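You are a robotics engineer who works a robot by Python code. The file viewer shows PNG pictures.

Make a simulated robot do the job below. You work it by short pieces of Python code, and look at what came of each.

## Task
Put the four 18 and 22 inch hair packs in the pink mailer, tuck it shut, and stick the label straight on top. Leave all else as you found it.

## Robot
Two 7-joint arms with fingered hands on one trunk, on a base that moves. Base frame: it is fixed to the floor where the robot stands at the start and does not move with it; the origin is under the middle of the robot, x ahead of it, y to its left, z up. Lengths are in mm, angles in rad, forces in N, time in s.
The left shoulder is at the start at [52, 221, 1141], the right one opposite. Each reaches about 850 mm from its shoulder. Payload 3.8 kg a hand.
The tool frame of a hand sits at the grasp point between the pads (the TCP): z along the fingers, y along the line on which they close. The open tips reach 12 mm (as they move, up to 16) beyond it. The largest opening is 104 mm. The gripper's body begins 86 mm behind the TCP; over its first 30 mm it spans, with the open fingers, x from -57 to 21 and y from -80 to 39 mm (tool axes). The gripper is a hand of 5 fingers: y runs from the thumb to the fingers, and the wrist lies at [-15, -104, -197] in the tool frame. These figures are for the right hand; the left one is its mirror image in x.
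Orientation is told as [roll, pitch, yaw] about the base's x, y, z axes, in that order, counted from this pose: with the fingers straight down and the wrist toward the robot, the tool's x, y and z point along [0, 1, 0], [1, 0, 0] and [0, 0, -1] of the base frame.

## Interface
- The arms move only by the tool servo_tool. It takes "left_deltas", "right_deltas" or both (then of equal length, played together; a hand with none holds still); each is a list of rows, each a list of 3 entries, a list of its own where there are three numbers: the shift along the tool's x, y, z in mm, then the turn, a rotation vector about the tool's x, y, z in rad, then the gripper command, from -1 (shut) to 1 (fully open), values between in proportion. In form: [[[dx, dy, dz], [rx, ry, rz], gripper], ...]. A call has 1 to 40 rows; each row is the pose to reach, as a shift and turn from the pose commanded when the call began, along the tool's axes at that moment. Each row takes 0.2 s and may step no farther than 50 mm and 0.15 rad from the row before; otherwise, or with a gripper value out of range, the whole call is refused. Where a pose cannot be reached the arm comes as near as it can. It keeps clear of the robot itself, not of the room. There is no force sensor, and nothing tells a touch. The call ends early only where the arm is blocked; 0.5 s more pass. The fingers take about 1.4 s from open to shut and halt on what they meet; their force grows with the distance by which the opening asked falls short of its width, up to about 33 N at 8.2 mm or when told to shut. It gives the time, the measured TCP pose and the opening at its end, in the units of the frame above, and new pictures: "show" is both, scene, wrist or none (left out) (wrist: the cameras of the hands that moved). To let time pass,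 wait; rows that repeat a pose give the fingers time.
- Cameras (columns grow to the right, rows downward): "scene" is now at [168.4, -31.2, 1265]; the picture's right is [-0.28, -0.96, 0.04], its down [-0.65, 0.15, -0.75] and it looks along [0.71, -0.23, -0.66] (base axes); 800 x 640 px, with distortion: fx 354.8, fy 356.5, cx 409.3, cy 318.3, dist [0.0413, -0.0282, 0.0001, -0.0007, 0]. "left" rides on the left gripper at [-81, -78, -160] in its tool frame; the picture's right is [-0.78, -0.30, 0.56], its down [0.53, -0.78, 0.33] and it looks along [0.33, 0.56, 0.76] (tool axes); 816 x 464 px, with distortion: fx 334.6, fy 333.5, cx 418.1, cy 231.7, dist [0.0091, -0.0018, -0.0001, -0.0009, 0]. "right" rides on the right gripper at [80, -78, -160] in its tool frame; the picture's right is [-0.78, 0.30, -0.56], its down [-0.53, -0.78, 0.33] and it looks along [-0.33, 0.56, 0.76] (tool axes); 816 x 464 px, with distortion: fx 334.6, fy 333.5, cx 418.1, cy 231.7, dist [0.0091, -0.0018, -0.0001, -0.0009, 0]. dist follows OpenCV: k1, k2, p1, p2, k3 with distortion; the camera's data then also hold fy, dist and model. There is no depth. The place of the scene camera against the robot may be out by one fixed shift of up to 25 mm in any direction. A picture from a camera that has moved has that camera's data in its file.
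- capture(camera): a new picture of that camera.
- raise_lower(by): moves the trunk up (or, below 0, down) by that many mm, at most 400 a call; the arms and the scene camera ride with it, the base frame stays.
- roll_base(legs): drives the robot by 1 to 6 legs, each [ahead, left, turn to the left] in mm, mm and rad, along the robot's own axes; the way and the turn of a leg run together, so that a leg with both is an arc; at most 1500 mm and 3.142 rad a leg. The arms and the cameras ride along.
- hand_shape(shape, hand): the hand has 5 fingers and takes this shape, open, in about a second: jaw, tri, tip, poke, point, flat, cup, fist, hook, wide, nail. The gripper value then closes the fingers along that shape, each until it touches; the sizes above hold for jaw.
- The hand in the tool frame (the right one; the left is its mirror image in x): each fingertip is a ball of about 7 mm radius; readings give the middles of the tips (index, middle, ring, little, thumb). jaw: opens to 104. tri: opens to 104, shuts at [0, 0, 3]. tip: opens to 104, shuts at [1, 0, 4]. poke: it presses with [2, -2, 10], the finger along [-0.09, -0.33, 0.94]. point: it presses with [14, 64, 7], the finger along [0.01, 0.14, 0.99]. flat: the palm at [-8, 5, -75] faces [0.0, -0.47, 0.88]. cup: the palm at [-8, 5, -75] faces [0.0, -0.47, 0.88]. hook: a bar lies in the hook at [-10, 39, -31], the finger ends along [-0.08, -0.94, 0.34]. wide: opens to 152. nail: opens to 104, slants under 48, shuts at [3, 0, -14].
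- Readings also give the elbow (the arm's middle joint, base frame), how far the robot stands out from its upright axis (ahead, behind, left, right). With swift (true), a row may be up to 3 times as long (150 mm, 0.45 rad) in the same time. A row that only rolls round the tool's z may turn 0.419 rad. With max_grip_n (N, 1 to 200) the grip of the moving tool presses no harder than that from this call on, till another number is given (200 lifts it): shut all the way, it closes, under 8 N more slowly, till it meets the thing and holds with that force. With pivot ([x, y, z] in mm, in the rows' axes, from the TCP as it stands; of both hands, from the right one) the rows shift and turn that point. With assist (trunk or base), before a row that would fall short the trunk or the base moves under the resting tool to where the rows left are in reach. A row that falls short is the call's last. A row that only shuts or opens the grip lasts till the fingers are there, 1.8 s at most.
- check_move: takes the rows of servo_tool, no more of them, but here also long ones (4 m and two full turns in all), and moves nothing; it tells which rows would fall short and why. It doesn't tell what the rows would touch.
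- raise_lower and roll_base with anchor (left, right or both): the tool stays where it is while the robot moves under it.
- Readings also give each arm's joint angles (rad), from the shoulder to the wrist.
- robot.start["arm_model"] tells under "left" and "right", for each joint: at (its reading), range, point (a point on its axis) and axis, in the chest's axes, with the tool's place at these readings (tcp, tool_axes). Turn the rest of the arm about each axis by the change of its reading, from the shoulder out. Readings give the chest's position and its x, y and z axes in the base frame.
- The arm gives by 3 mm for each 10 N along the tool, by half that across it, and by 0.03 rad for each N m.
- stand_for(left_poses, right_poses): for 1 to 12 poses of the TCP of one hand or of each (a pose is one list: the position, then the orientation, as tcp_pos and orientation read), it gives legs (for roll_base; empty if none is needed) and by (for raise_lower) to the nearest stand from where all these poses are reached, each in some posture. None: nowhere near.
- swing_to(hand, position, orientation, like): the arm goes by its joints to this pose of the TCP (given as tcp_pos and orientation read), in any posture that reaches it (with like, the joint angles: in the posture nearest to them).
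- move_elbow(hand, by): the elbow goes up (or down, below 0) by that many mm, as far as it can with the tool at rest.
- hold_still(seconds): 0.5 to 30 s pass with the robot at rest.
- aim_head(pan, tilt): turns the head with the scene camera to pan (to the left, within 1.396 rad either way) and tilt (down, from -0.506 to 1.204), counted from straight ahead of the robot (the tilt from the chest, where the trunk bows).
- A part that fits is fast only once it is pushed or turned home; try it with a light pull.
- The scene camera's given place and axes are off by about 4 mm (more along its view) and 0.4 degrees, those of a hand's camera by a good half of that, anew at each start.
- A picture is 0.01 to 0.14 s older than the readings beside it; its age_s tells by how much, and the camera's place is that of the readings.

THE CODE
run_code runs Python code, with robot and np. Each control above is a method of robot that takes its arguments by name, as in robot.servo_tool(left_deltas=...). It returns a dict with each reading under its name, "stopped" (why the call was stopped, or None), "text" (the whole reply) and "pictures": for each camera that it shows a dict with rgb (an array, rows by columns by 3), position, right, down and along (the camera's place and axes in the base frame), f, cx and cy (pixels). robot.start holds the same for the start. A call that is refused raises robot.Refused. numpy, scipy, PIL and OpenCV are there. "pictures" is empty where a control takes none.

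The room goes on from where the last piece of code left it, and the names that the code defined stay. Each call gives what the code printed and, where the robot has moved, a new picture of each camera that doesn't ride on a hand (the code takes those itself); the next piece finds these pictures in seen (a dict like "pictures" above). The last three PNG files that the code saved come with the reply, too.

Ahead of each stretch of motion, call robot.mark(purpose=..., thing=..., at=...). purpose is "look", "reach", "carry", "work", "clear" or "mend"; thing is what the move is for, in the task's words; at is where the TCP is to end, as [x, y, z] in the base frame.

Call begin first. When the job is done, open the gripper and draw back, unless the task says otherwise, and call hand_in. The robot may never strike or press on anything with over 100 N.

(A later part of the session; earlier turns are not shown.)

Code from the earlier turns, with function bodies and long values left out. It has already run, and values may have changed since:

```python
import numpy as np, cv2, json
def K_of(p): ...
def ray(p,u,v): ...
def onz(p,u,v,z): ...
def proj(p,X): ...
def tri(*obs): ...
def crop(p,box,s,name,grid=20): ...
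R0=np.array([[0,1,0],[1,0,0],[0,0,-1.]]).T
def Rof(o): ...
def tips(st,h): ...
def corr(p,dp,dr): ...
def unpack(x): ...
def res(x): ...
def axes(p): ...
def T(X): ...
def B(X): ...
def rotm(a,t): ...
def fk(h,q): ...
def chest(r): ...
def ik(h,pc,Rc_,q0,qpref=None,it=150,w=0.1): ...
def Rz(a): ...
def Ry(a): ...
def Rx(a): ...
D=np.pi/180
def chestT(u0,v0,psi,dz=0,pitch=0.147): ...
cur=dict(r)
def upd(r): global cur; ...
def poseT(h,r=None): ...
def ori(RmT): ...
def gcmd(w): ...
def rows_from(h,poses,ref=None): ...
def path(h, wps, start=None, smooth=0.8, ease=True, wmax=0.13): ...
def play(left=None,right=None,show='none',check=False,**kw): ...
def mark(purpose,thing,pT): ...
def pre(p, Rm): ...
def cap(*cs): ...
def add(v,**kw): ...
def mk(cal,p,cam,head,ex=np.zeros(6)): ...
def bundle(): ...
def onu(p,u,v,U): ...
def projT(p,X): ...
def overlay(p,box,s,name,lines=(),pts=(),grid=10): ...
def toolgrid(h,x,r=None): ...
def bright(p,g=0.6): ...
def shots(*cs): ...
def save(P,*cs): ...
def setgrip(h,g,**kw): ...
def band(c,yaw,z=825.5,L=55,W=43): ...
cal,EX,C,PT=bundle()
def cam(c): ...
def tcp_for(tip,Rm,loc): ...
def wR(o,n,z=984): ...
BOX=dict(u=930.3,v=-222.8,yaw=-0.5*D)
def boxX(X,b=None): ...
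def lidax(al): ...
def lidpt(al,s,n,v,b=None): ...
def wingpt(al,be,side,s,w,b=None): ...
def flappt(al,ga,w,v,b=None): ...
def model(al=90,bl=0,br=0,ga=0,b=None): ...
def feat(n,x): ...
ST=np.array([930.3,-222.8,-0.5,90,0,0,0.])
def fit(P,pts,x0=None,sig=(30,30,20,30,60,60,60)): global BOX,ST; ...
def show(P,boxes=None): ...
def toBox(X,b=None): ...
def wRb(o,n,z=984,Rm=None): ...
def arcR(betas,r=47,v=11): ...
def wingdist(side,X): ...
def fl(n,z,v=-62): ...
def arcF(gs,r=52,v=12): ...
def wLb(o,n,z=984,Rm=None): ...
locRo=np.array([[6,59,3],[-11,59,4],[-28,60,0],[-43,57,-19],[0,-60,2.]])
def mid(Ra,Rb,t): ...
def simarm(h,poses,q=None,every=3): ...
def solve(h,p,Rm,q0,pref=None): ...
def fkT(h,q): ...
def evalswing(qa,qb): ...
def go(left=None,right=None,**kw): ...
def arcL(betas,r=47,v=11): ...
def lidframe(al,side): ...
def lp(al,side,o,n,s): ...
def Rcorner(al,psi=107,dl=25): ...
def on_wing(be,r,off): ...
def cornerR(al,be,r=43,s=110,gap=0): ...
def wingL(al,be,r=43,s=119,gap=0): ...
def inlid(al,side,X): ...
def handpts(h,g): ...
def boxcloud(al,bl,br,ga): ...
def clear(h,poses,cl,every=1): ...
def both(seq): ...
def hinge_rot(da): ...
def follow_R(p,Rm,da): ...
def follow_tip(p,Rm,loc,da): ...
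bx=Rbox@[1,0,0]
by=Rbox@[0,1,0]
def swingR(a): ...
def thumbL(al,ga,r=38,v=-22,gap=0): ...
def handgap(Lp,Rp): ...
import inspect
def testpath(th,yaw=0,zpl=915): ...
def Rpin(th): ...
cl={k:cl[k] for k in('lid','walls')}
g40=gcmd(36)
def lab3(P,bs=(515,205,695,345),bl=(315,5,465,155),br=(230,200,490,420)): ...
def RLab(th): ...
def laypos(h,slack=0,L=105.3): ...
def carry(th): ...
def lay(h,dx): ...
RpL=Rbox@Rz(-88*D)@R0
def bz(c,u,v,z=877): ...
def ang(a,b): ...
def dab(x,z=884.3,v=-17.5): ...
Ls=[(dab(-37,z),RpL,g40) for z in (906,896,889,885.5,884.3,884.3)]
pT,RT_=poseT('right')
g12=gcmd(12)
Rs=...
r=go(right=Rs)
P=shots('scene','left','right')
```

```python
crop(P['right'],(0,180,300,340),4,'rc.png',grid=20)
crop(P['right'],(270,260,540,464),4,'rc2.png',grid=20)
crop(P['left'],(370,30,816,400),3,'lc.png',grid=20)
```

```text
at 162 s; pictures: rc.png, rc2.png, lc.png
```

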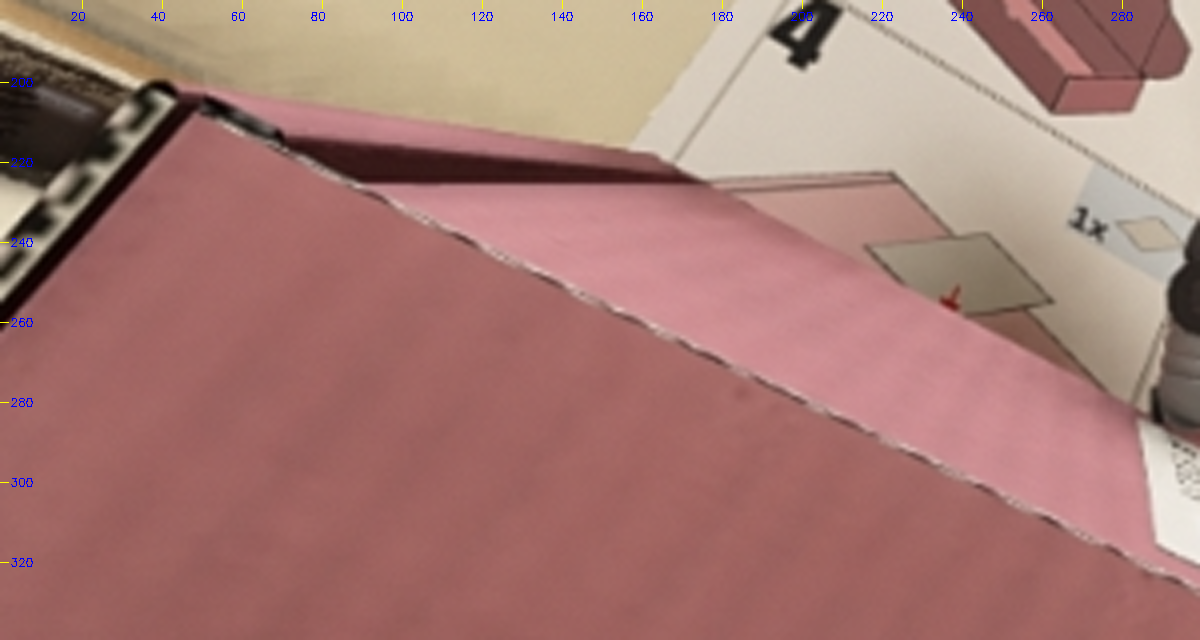

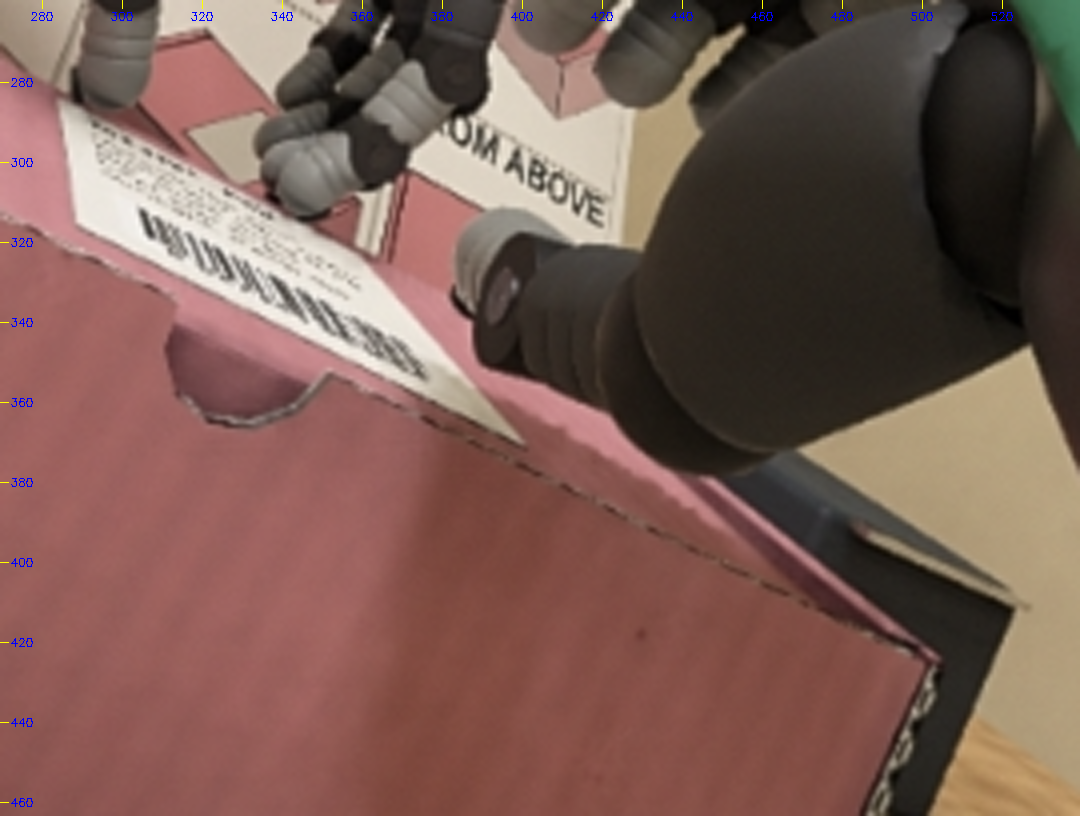

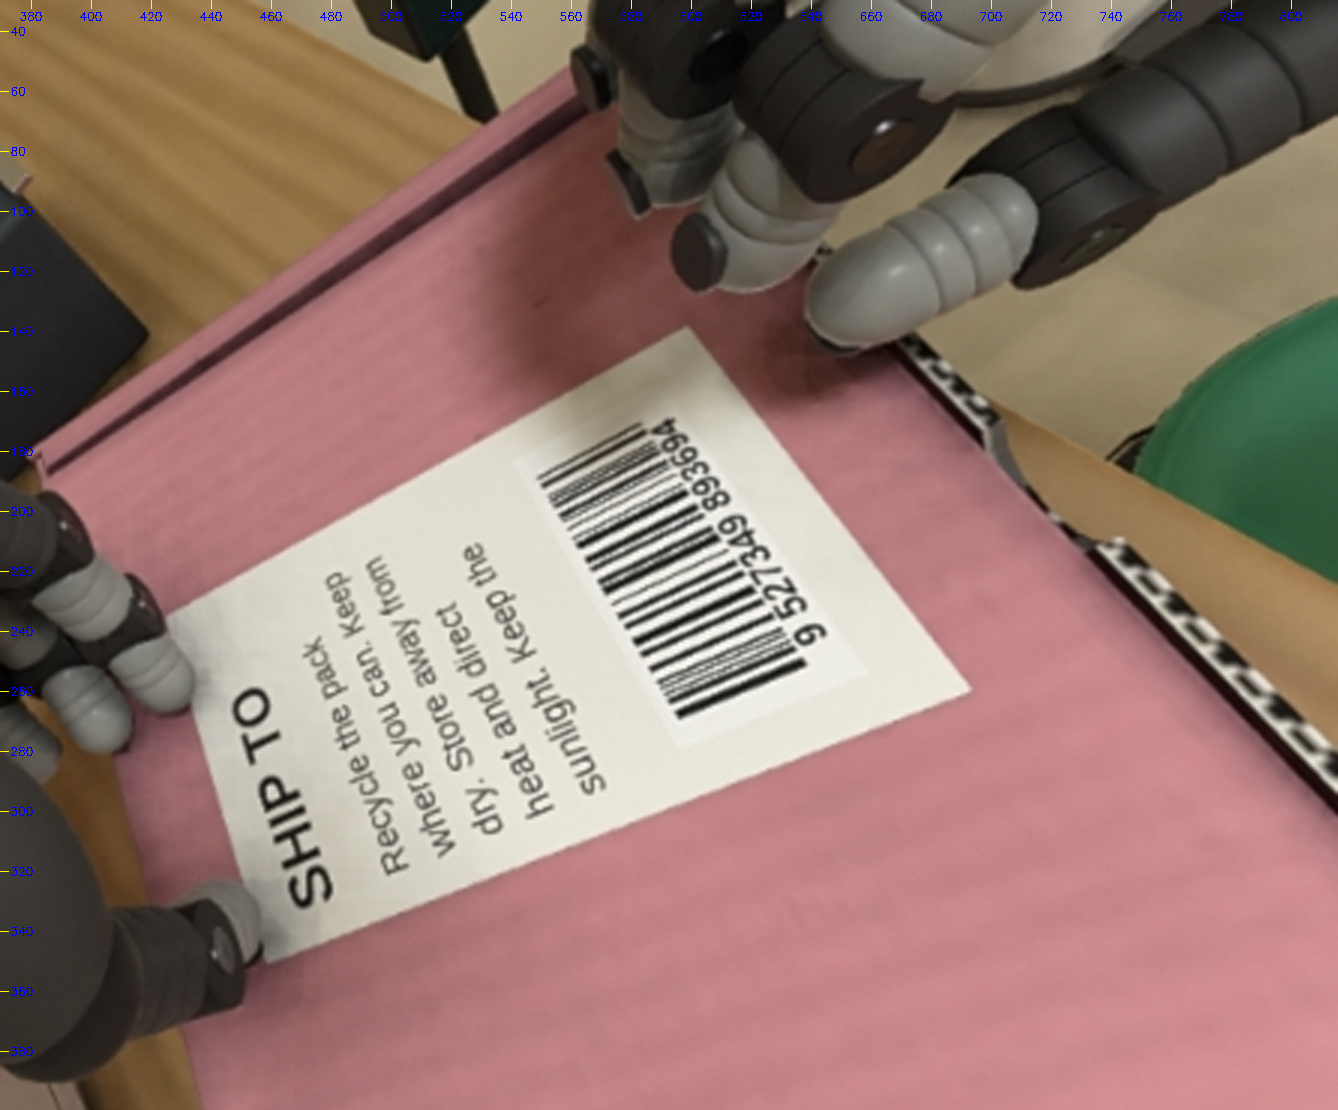

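```python
G={'labNL':[('left',693.5,259.7),('right',288.7,315),('scene',409.5,322.3)],'labNR':[('left',599,138),('right',401,371)],'labFL':[('left',458.3,350.5),('right',284.5,284.5),('scene',412,264.5)],'labFR':[('left',425,235),('right',361.5,324.5),('scene',462.7,266.5)],
'rimFL':[('right',39,199.5),('scene',328,332.5)],'rimFR':[('right',505,424.5),('scene',526,338.5)],'rimBL':[('right',163,217.5),('scene',346,255.3)],'rimBR':[('left',381.5,181.5),('scene',504.5,259)]}
Q={}
for k,o in G.items():
    X,e=tri(*[(P[c],u,v) for c,u,v in o]); Q[k]=T(X); print(k,T(X).round(1),toBox(T(X)).round(1),np.round(e,1))
def yawof(a,b): d=Q[a]-Q[b]; return np.degrees(np.arctan2(d[1],d[0]))
print('label long edges',yawof('labFL','labNL'),yawof('labFR','labNR'),'short',yawof('labNL','labNR')-90,yawof('labFL','labFR')-90)
print('box',yawof('rimFL','rimFR')-90,yawof('rimBL','rimBR')-90,yawof('rimBL','rimFL'),yawof('rimBR','rimFR'))
print('tray corners',[T(onz(P['scene'],u,v,812)).round(0) for u,v in [(175,420),(337,385),(308,215),(203,228)]])
```

```text
labNL [ 769.8 -153.   873. ] [-151.7   21.2  873. ] [0.5 1.1 1. ]
labNR [ 748.2 -226.2  873. ] [-155.3  -55.1  873. ] [0.6 0.6]
labFL [ 879.3 -185.7  875.5] [-37.6  15.5 875.5] [0.3 1.5 1.3]
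labFR [ 856.9 -259.4  875.6] [-41.7 -61.4 875.6] [1.3 2.4 1.2]
rimFL [775.3 -47.8 875. ] [-171.5  124.7  875. ] [0.7 0.7]
rimFR [ 706.6 -287.2  876.1] [-181.1 -124.2  876.1] [0.1 0.1]
rimBL [922.9 -90.6 876.2] [-17.9 118.2 876.2] [0.7 0.7]
rimBR [ 862.3 -330.1  872.8] [ -19.6 -128.7  872.8] [0.2 0.2]
label long edges -16.642092690556304 -16.967951702545086 short -16.44561715591813 -16.886235616258773
box -16.002165577315267 -14.189521263249787 -16.204940999366798 -15.410543750669925
tray corners [array([735., 148., 812.]), array([737., -46., 812.]), array([1155.,  -36.,  812.]), array([1150.,  163.,  812.])]
at 162 s; pictures: none, as the robot has not moved
```

```python
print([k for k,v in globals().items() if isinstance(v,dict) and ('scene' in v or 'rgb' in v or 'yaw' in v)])
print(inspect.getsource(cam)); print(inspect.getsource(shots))
from PIL import Image
Image.fromarray(robot.start['pictures']['scene']['rgb']).save('start.png')
```

```text
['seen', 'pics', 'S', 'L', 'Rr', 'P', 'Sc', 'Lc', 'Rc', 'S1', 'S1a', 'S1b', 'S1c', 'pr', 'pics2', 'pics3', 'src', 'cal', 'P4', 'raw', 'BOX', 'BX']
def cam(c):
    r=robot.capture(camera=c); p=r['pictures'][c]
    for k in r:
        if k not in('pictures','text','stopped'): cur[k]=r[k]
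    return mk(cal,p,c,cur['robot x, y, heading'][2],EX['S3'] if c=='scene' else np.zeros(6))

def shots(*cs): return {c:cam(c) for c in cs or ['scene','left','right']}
at 162 s; pictures: start.png
```

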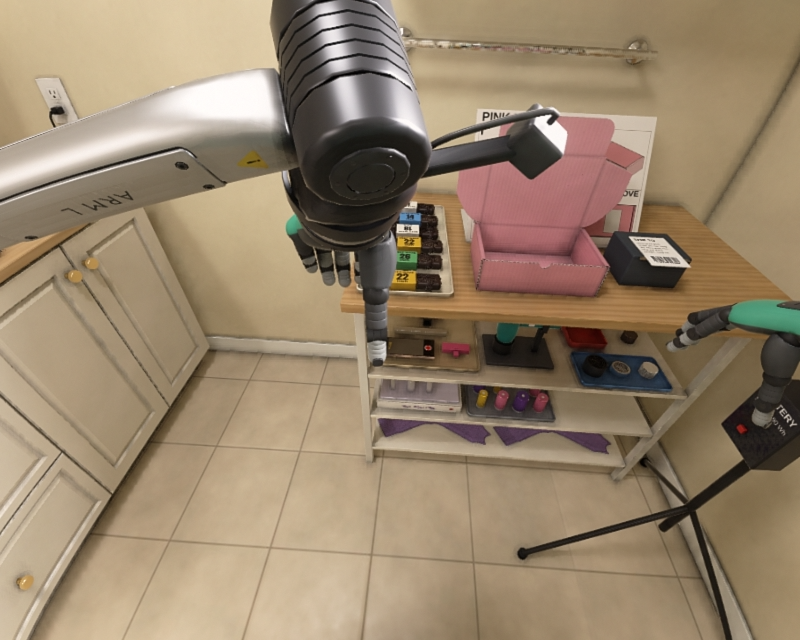

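```python
s0=robot.start['pictures']['scene']
try:
    s0c=mk(cal,s0,'scene',0.,np.zeros(6))
except Exception as e: print(e); s0c=s0
print('start box front bottom',[T(onz(s0c,u,v,801)).round(0) for u,v in [(476,290),(598,296)]],'tray corner',T(onz(s0c,452,295,812)).round(0))
BOX0=dict(BOX)
yw=-16.1*D; fc=(Q['rimFL']+Q['rimFR'])/2
BOX.update(u=fc[0]+158.5*np.cos(yw),v=fc[1]+158.5*np.sin(yw),yaw=yw); ST[:3]=[BOX['u'],BOX['v'],-16.1]
Rbox=Rz(yw); bx=Rbox[:,0]; by=Rbox[:,1]
print({k:toBox(v).round(1).tolist() for k,v in Q.items()})
print('box centre now',boxX([-79,0,0]))
print(toBox(poseT('left')[0]),toBox(poseT('right')[0]))
```

```text
start box front bottom [array([ 770., -102.,  801.]), array([ 774., -357.,  801.])] tray corner [733. -48. 812.]
{'labNL': [-134.8, 21.9, 873.0], 'labNR': [-135.3, -54.5, 873.0], 'labFL': [-20.5, 20.8, 875.5], 'labFR': [-21.6, -56.2, 875.6], 'rimFL': [-158.7, 124.5, 875.0], 'rimFR': [-158.3, -124.5, 876.1], 'rimBL': [-5.0, 124.3, 876.2], 'rimBR': [3.2, -122.6, 872.8]}
box centre now [ 817.3 -189.5    0. ]
[-18.4 -12.  886.9] [-146.9  -28.6  915.9]
at 162 s; pictures: none, as the robot has not moved
```

```python
pl0,Rl0=poseT('left'); off=np.array([0,0,pl0[2]-884.3])
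RpL=Rbox@Rz(-87*D)@R0
Ls=[];x0=toBox(pl0)[0]
for x,z in ((-63,881.8),(-86,881),(-118,880.2)):
    Ls+=[(dab(x0-1,892,-16)+off,RpL,g40),(dab((x0+x)/2,897,-16.5)+off,RpL,g40),(dab(x,892,-17)+off,RpL,g40),(dab(x,z+2,-17)+off,RpL,g40),(dab(x,z,-17)+off,RpL,g40),(dab(x,z,-17)+off,RpL,g40)]; x0=x
pT,RT_=poseT('right')
Rs=path('right',[(np.array([735,-250,930.]),mid(RT_,Rpin(24),.3),None,24),(np.array([728,-350,940.]),mid(RT_,Rpin(26),.8),0.3,32),(np.array([722,-400,955.]),Rpin(30),1,26)])
print(len(Ls),len(Rs),handgap(Ls,Rs))
cl2=boxcloud(0,90,90,90); cl.update(lid=cl2['lid'],walls=cl2['walls']); clear('right',Rs,cl,every=2)
mark('work','label',Ls[-1][0]-off)
r=go(left=Ls,right=Rs)
if r:
    print(r['stopped'],[toBox(T(x)).round(1).tolist() for x in tips(cur,'left')])
    P=shots('scene','left','right')
    lab3(P,(310,200,550,390),(300,60,816,464),(0,100,520,464))
```

```text
18 10 [90, 73, 49, 53, 67, 87, 106, 124, 144, 156, 156, 156, 153, 149, 149, 151, 151, 151]
0 {'lid': 12, 'walls': 15, 'disp': 181, 'table': 84, 'pole': 357}
2 {'lid': 22, 'walls': 23, 'disp': 155, 'table': 94, 'pole': 312}
4 {'lid': 24, 'walls': 22, 'disp': 124, 'table': 95, 'pole': 251}
6 {'lid': 66, 'walls': 57, 'disp': 99, 'table': 91, 'pole': 195}
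8 {'lid': 109, 'walls': 99, 'disp': 90, 'table': 91, 'pole': 172}
9 {'lid': 116, 'walls': 107, 'disp': 90, 'table': 91, 'pole': 170}
left 18 rows; at [ 777.1 -193.   885.1] err [2.  2.  2.3] rot err 0.007 open 37.2 elbow [ 681.5  207.1 1092.3] q [1.599, 0.312, -1.541, 1.457, 1.827, -1.002, -0.665]
right 18 rows; at [ 722.7 -399.2  955.9] err [0.7 0.8 0.9] rot err 0.006 open 97.7 elbow [ 180.8 -479.6 1017.9] q [-0.89, 0.866, 0.531, 2.438, 1.747, 0.363, -0.867]
None [[-121.3, -40.2, 881.1], [-104.3, -39.1, 883.0], [-87.0, -37.5, 885.6], [-72.2, -40.0, 897.9], [-118.8, 11.0, 882.1]]
at 167 s; pictures: scene, sc.png, lc.png, rc.png
```

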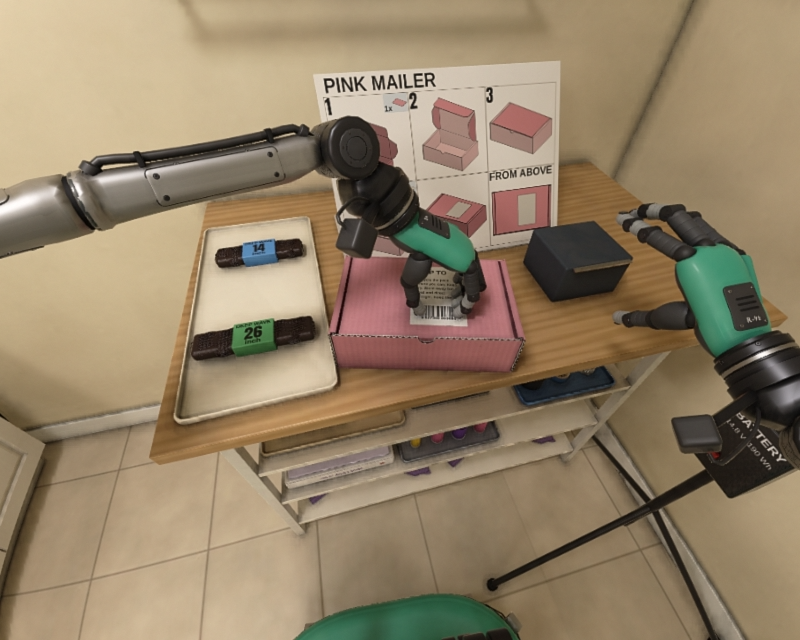

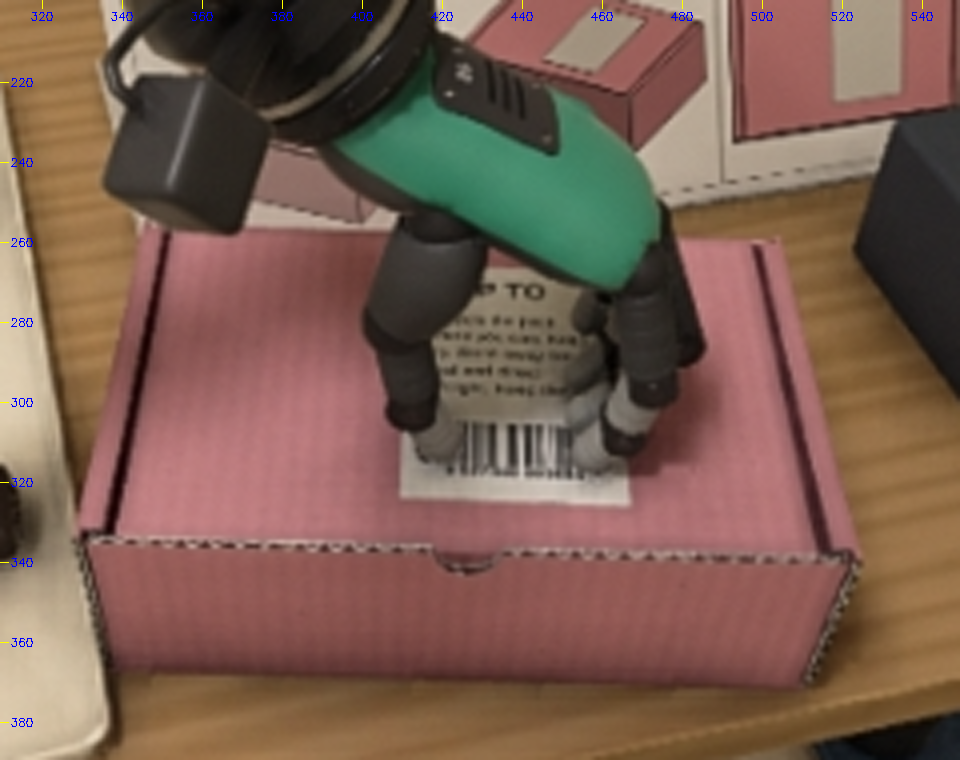

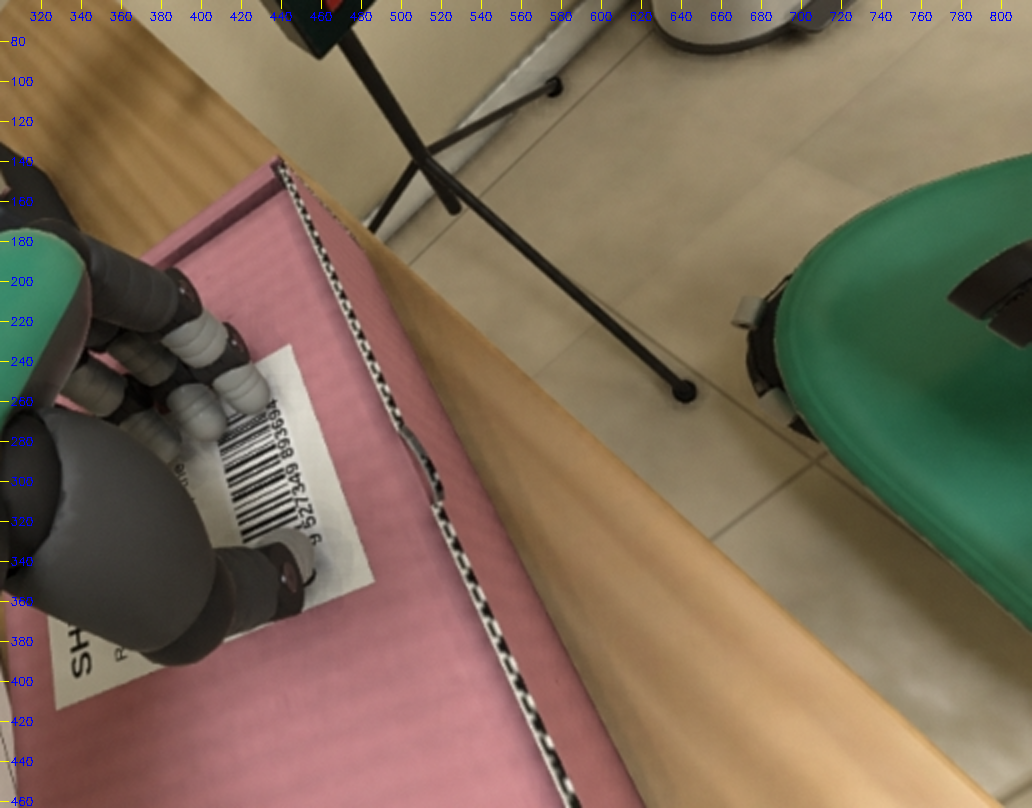

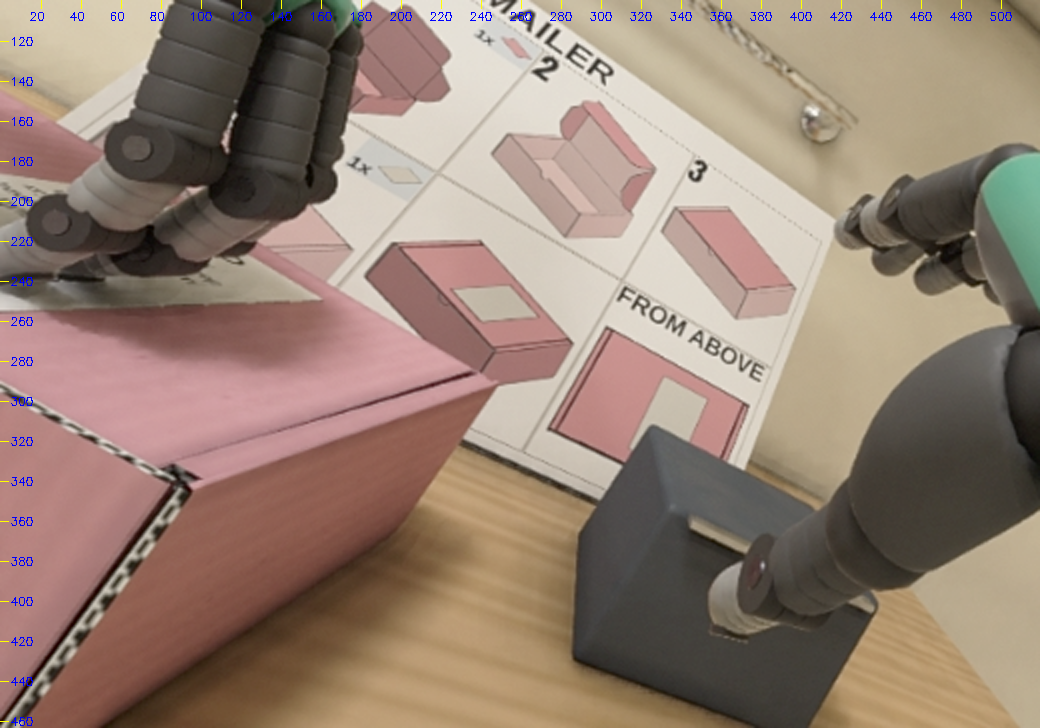

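```python
pl0,Rl0=poseT('left')
d=np.array([22.,-32,0])
Ls=[(pl0+d*t,Rz(9*D*t)@Rl0,g40) for t in (.08,.25,.45,.65,.83,.95,1)]
mark('mend','pink mailer',Ls[-1][0])
r=go(left=Ls)
print(r['stopped'])
P=shots('scene','left','right')
lab3(P,(310,200,550,390),(280,60,816,464),(0,100,520,464))
```

```text
left 7 rows; at [ 796.2 -227.2  884. ] err [-2.9 -2.2 -1.1] rot err 0.009 open 32.1 elbow [ 687.1  176.8 1097.5] q [1.63, 0.209, -1.576, 1.342, 1.778, -0.935, -0.513]
None
at 169 s; pictures: scene, sc.png, lc.png, rc.png
```

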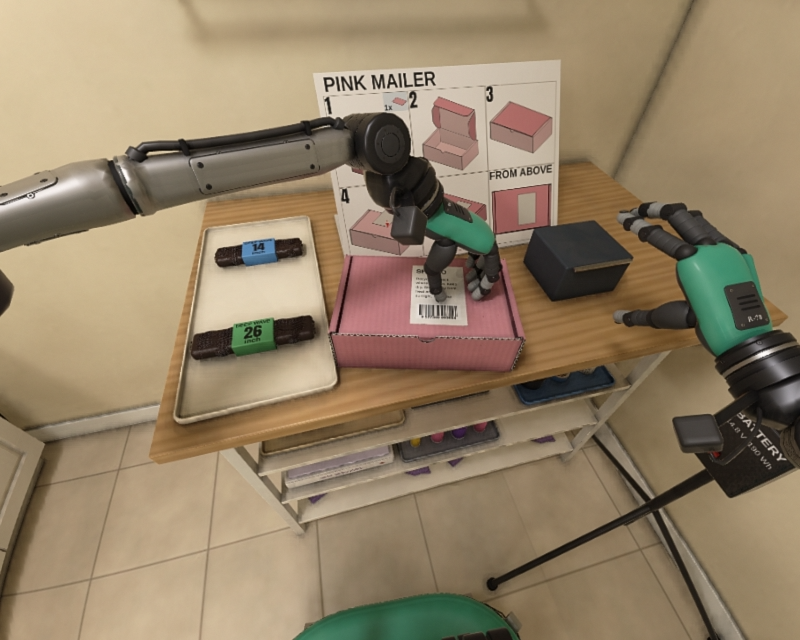

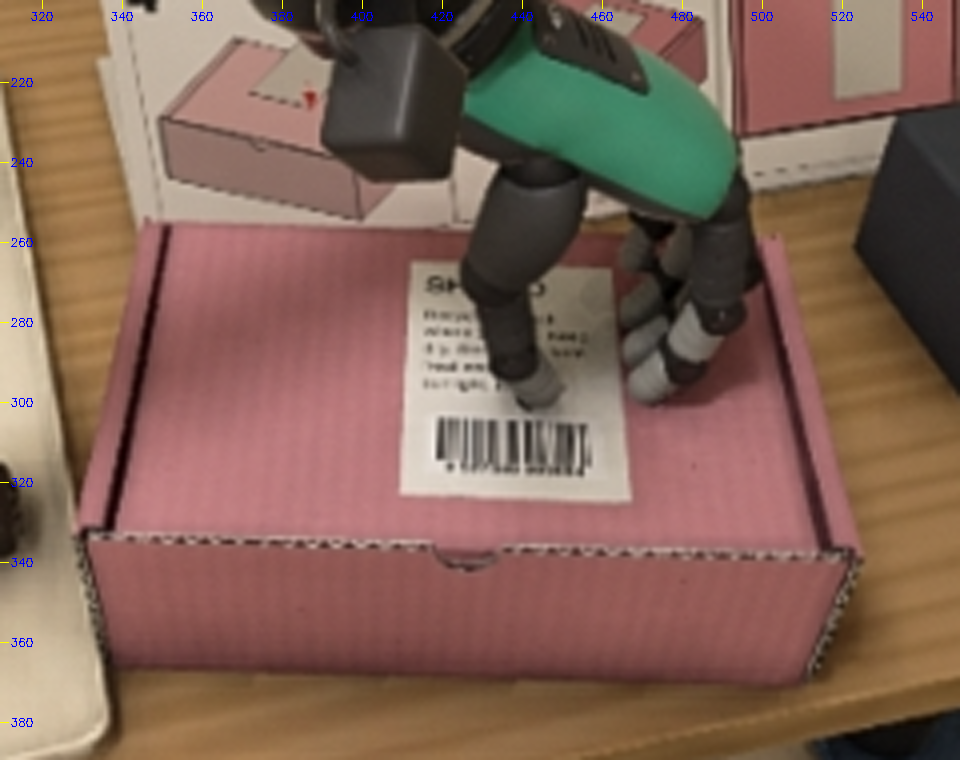

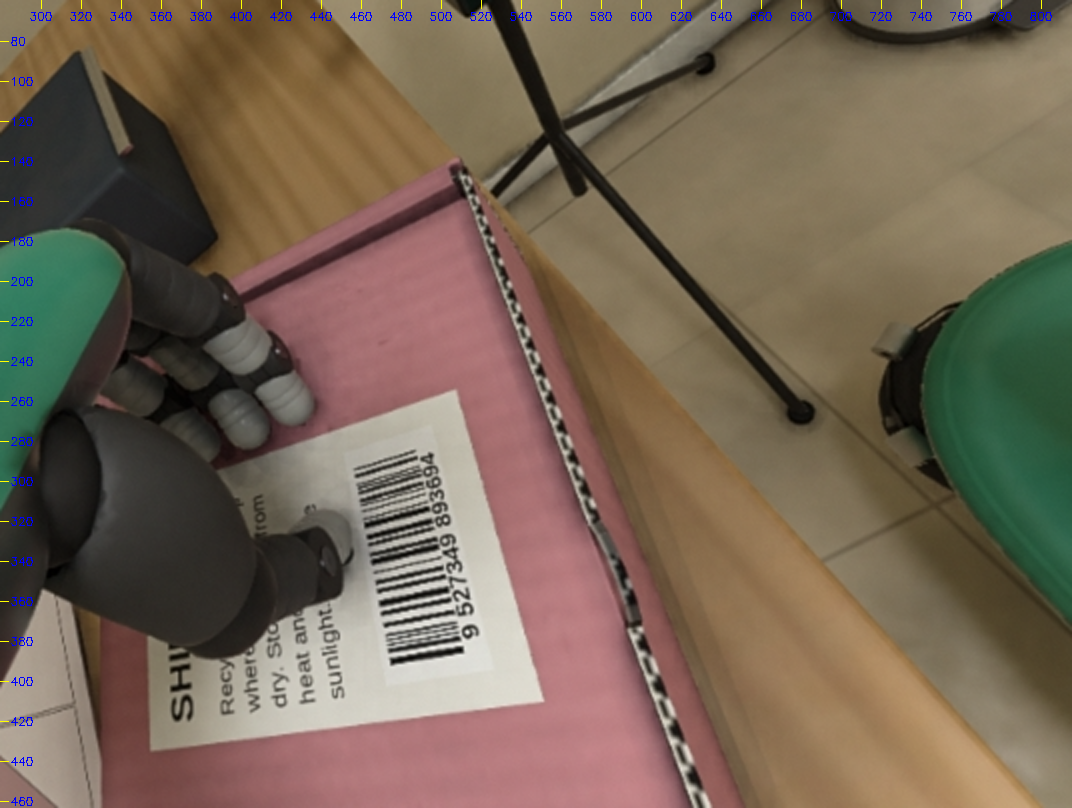

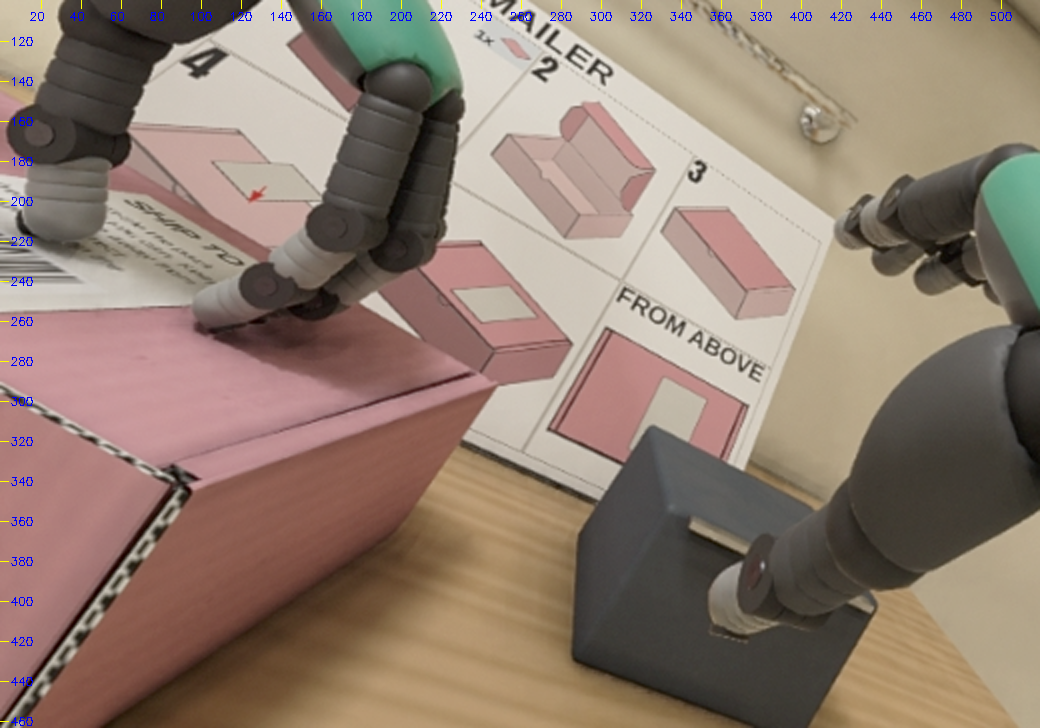

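```python
pl0,Rl0=poseT('left'); pT,RT_=poseT('right')
Ls=path('left',[(pl0+[0,3,30],None,None,14),(np.array([765,-110,985.]),Rz(-70*D)@R0,0.6,34),(np.array([715,30,1015.]),Rz(-45*D)@R0,1,34)])
Rq=Rz(-6*D)@Rpin(22)
def thR(x,v=-45,z=848): return tcp_for(boxX([x,v,z]),Rq,locRo[4])
Rs=path('right',[(np.array([722,-300,940.]),mid(RT_,Rq,.7),1,26),(thR(-182,-56,862),Rq,1,22),(thR(-172),Rq,1,12),(thR(-166.5+33),Rq,1,8)])
print(len(Ls),len(Rs),handgap(Ls,Rs)); clear('right',Rs,cl); simarm('right',Rs); simarm('left',Ls)
print(play(left=Ls,right=Rs,check=True))
```

```text
13 16 [123, 100, 77, 63, 54, 54, 62, 73, 89, 112, 140, 168, 180, 182, 183, 182]
0 {'lid': 107, 'walls': 97, 'disp': 92, 'table': 91, 'pole': 175}
1 {'lid': 85, 'walls': 75, 'disp': 102, 'table': 87, 'pole': 188}
2 {'lid': 59, 'walls': 50, 'disp': 113, 'table': 82, 'pole': 205}
3 {'lid': 34, 'walls': 25, 'disp': 128, 'table': 77, 'pole': 224}
4 {'lid': 12, 'walls': 3, 'disp': 144, 'table': 72, 'pole': 243}
5 {'lid': 6, 'walls': 1, 'disp': 154, 'table': 66, 'pole': 261}
6 {'lid': 11, 'walls': 6, 'disp': 164, 'table': 61, 'pole': 279}
7 {'lid': 17, 'walls': 11, 'disp': 175, 'table': 55, 'pole': 298}
8 {'lid': 21, 'walls': 11, 'disp': 181, 'table': 48, 'pole': 310}
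9 {'lid': 22, 'walls': 7, 'disp': 179, 'table': 41, 'pole': 313}
10 {'lid': 21, 'walls': 0, 'disp': 176, 'table': 37, 'pole': 312}
11 {'lid': 19, 'walls': -5, 'disp': 172, 'table': 37, 'pole': 310}
12 {'lid': 15, 'walls': -1, 'disp': 169, 'table': 37, 'pole': 308}
13 {'lid': 11, 'walls': -4, 'disp': 165, 'table': 37, 'pole': 307}
14 {'lid': 7, 'walls': -6, 'disp': 163, 'table': 37, 'pole': 305}
15 {'lid': 4, 'walls': -4, 'disp': 162, 'table': 37, 'pole': 304}
0 [-0.87, 0.88, 0.49, 2.45, 1.78, 0.41, -0.93] 0.0 elbow [ 184. -482. 1017.] wrist [ 499. -403.  961.]
3 [-0.62, 0.94, 0.0, 2.48, 1.76, 0.72, -1.19] 6.7 elbow [ 220. -487.  986.] wrist [ 499. -321.  930.]
6 [-0.36, 0.76, -0.41, 2.44, 1.62, 0.8, -1.37] 0.0 elbow [ 239. -446.  925.] wrist [ 500. -246.  908.]
9 [-0.25, 0.61, -0.57, 2.33, 1.5, 0.81, -1.41] 0.0 elbow [ 254. -409.  891.] wrist [ 511. -203.  885.]
12 [-0.18, 0.58, -0.56, 2.27, 1.55, 0.77, -1.42] 0.0 elbow [ 269. -403.  882.] wrist [ 534. -207.  881.]
15 [-0.13, 0.56, -0.54, 2.24, 1.58, 0.75, -1.43] 0.0 elbow [ 281. -400.  878.] wrist [ 551. -212.  881.]
0 [1.63, 0.21, -1.57, 1.34, 1.78, -0.94, -0.51] 0.0 elbow [ 685.  177. 1101.] wrist [ 819. -123. 1085.]
3 [1.72, 0.33, -1.57, 1.51, 1.76, -0.95, -0.34] 0.0 elbow [ 684.  211. 1126.] wrist [ 803.  -96. 1125.]
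6 [1.88, 0.64, -1.6, 1.9, 1.62, -0.95, 0.13] 0.0 elbow [ 657.  298. 1165.] wrist [ 751.  -17. 1175.]
9 [1.99, 0.96, -1.61, 2.23, 1.52, -1.03, 0.46] 0.0 elbow [ 601.  377. 1177.] wrist [ 693.   61. 1199.]
12 [2.05, 1.2, -1.59, 2.41, 1.51, -1.12, 0.6] 0.0 elbow [ 545.  423. 1171.] wrist [ 652.  114. 1212.]
every row is in reach
left fingertips at the last pose, as now bent (base frame): [[694.0, -225.0, 1008.0], [709.0, -219.0, 1008.0], [725.0, -211.0, 1012.0], [739.0, -206.0, 1024.0], [676.0, -176.0, 1008.0]]
right fingertips at the last pose, as now bent (base frame): [[686.0, -462.0, 956.0], [680.0, -478.0, 957.0], [670.0, -492.0, 958.0], [647.0, -498.0, 964.0], [642.0, -448.0, 849.0]]
at 171 s; pictures: scene
```

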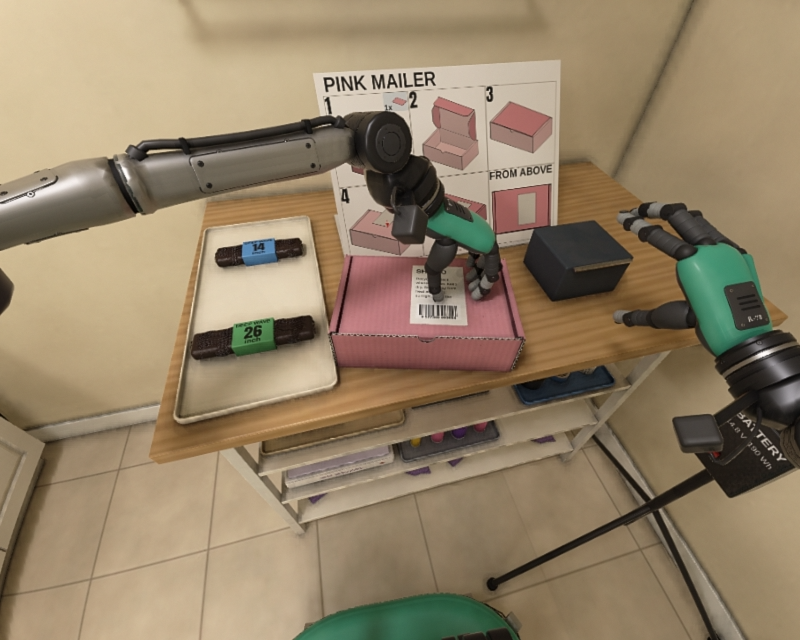

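```python
Ls=path('left',[(pl0+[0,3,30],None,None,14),(np.array([775,-130,975.]),Rz(-75*D)@R0,0.5,34),(np.array([750,-20,1005.]),Rz(-55*D)@R0,1,34)])
Rs=path('right',[(np.array([706,-315,918.]),mid(RT_,Rq,.8),1,26),(thR(-184,-58,851),Rq,1,22),(thR(-172),Rq,1,12),(thR(-166.5+33),Rq,1,8)])
print(handgap(Ls,Rs)); clear('right',Rs[:11],{k:cl[k] for k in('walls','table')})
H=handpts('right',1); gmin=min((cl['walls'].query(p+H[:,:3]@Rm.T)[0]-H[:,3]).min() for p,Rm,g in Rs[:9])
print(gmin)
if gmin>7 and min(handgap(Ls,Rs))>30:
    mark('mend','pink mailer',Rs[-1][0])
    r=go(left=Ls,right=Rs)
    print(r['stopped'])
    P=shots('scene','left','right')
    lab3(P,(310,200,550,390),(280,0,816,464),(0,100,560,464))
```

```text
[123, 102, 80, 69, 69, 74, 83, 92, 104, 119, 125, 125, 125, 126, 127, 128]
0 {'walls': 98, 'table': 89}
1 {'walls': 77, 'table': 79}
2 {'walls': 54, 'table': 68}
3 {'walls': 34, 'table': 57}
4 {'walls': 15, 'table': 51}
5 {'walls': 9, 'table': 48}
6 {'walls': 11, 'table': 45}
7 {'walls': 14, 'table': 43}
8 {'walls': 14, 'table': 40}
9 {'walls': 7, 'table': 38}
10 {'walls': 0, 'table': 37}
10.575920181613622
left 16 rows; at [ 751.   -19.7 1000.5] err [ 1.   0.3 -4.5] rot err 0.007 open 97.8 elbow [ 596.   385.2 1172.8] q [1.984, 0.995, -1.611, 2.21, 1.532, -1.033, 0.431]
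right 16 rows; at [ 771.9 -221.9  904.3] err [-1.1 -2.1 -0.1] rot err 0.008 open 96.9 elbow [ 263.1 -371.   870.2] q [-0.218, 0.452, -0.456, 2.248, 1.51, 0.623, -1.431]
None
at 175 s; pictures: scene, sc.png, lc.png, rc.png
```

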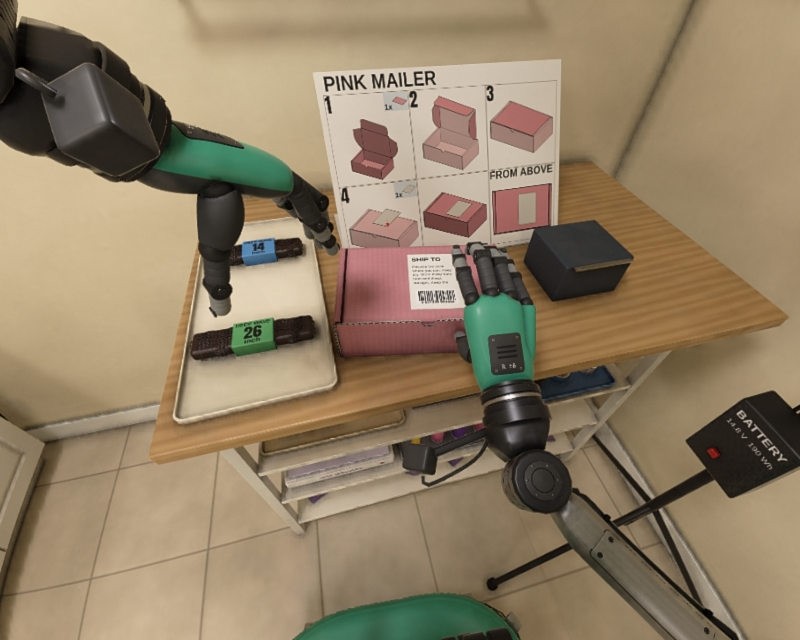

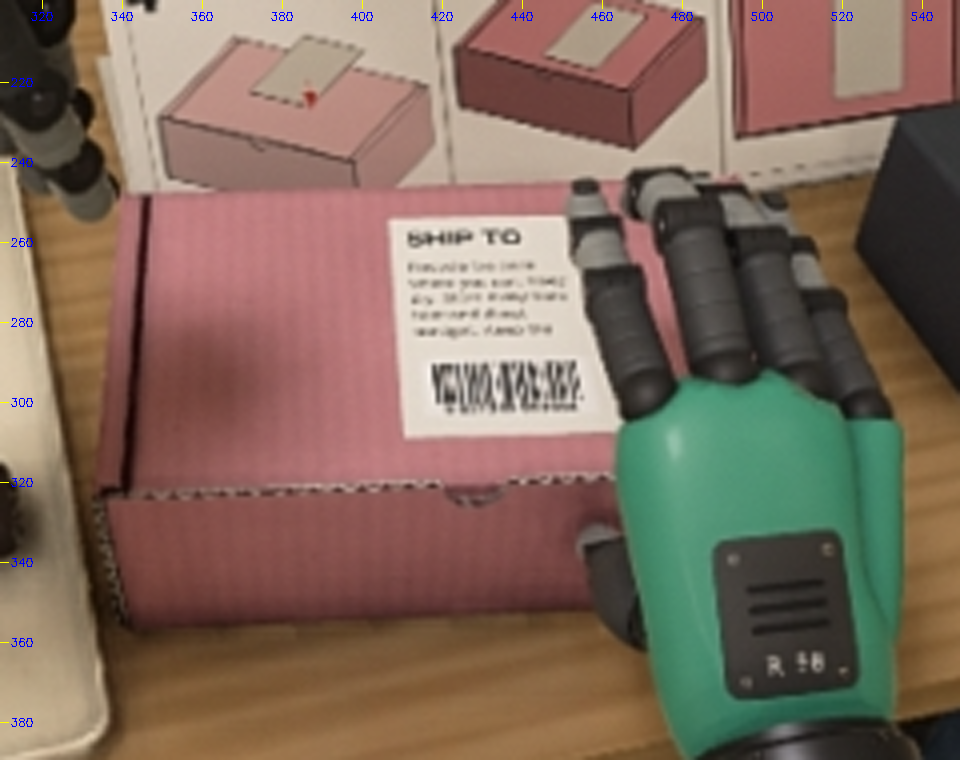

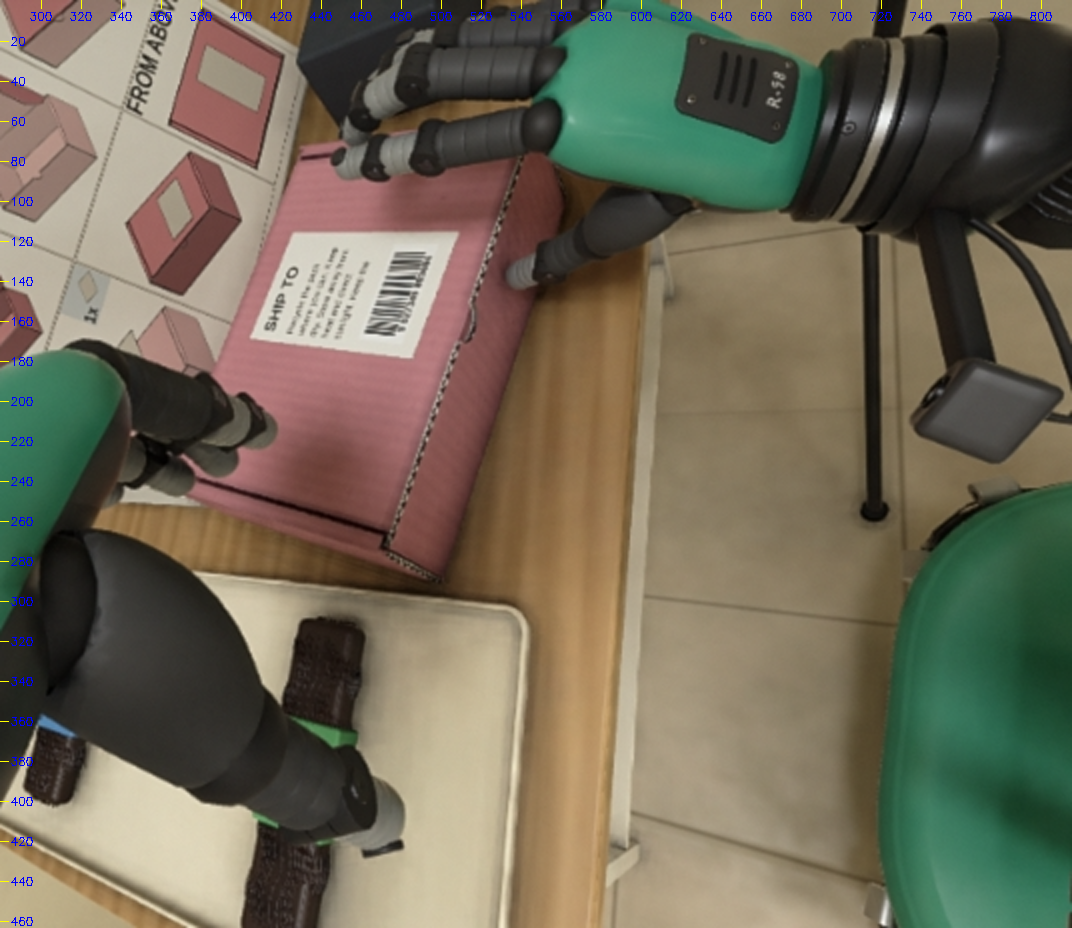

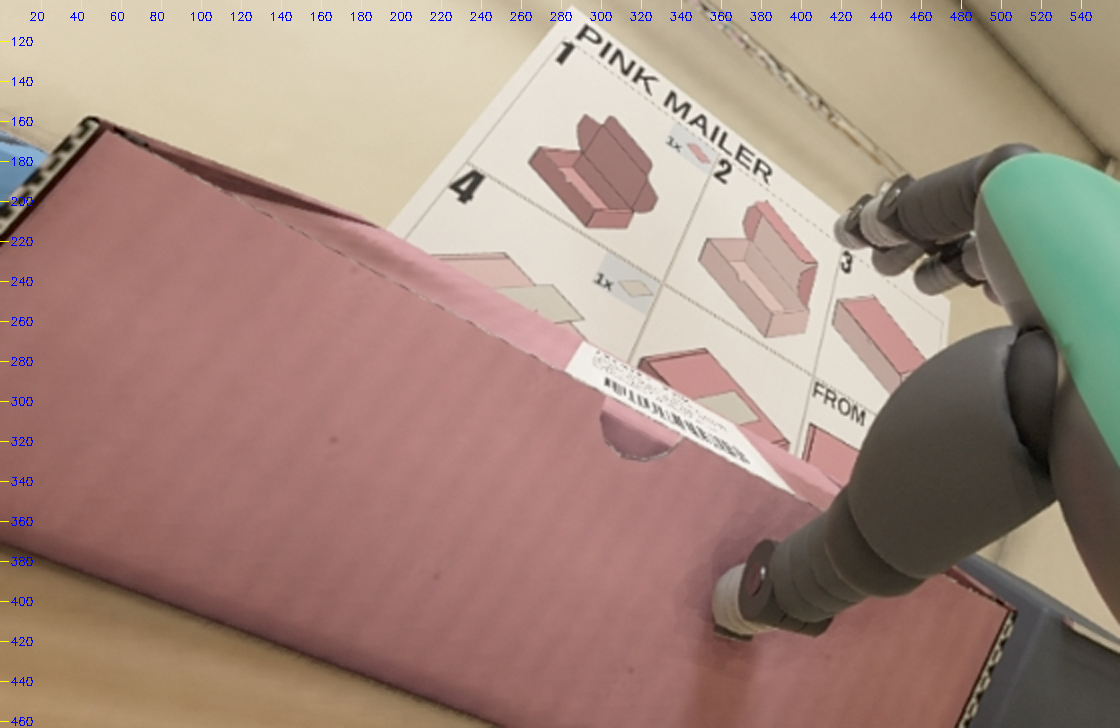

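```python
pT,RT_=poseT('right')
Rs=path('right',[(np.array([735,-225,907.]),None,1,16),(np.array([705,-295,918.]),mid(RT_,Rpin(24),.6),1,30),(np.array([695,-375,935.]),Rpin(24),1,28)])
mark('clear','pink mailer',Rs[-1][0])
r=go(right=Rs)
print(r['stopped'])
P=shots('scene','left','right')
crop(P['scene'],(320,230,540,370),5,'sc.png',grid=10)
crop(P['left'],(360,50,600,310),4,'lc.png',grid=10)
save(P,'right')
```

```text
right 10 rows; at [ 696.2 -374.1  933.5] err [ 1.2  0.9 -1.5] rot err 0.004 open 101.6 elbow [ 176.9 -481.8 1027.6] q [-0.976, 0.895, 0.382, 2.429, 1.37, 0.623, -0.63]
None
at 178 s; pictures: scene, sc.png, lc.png, right.png
```

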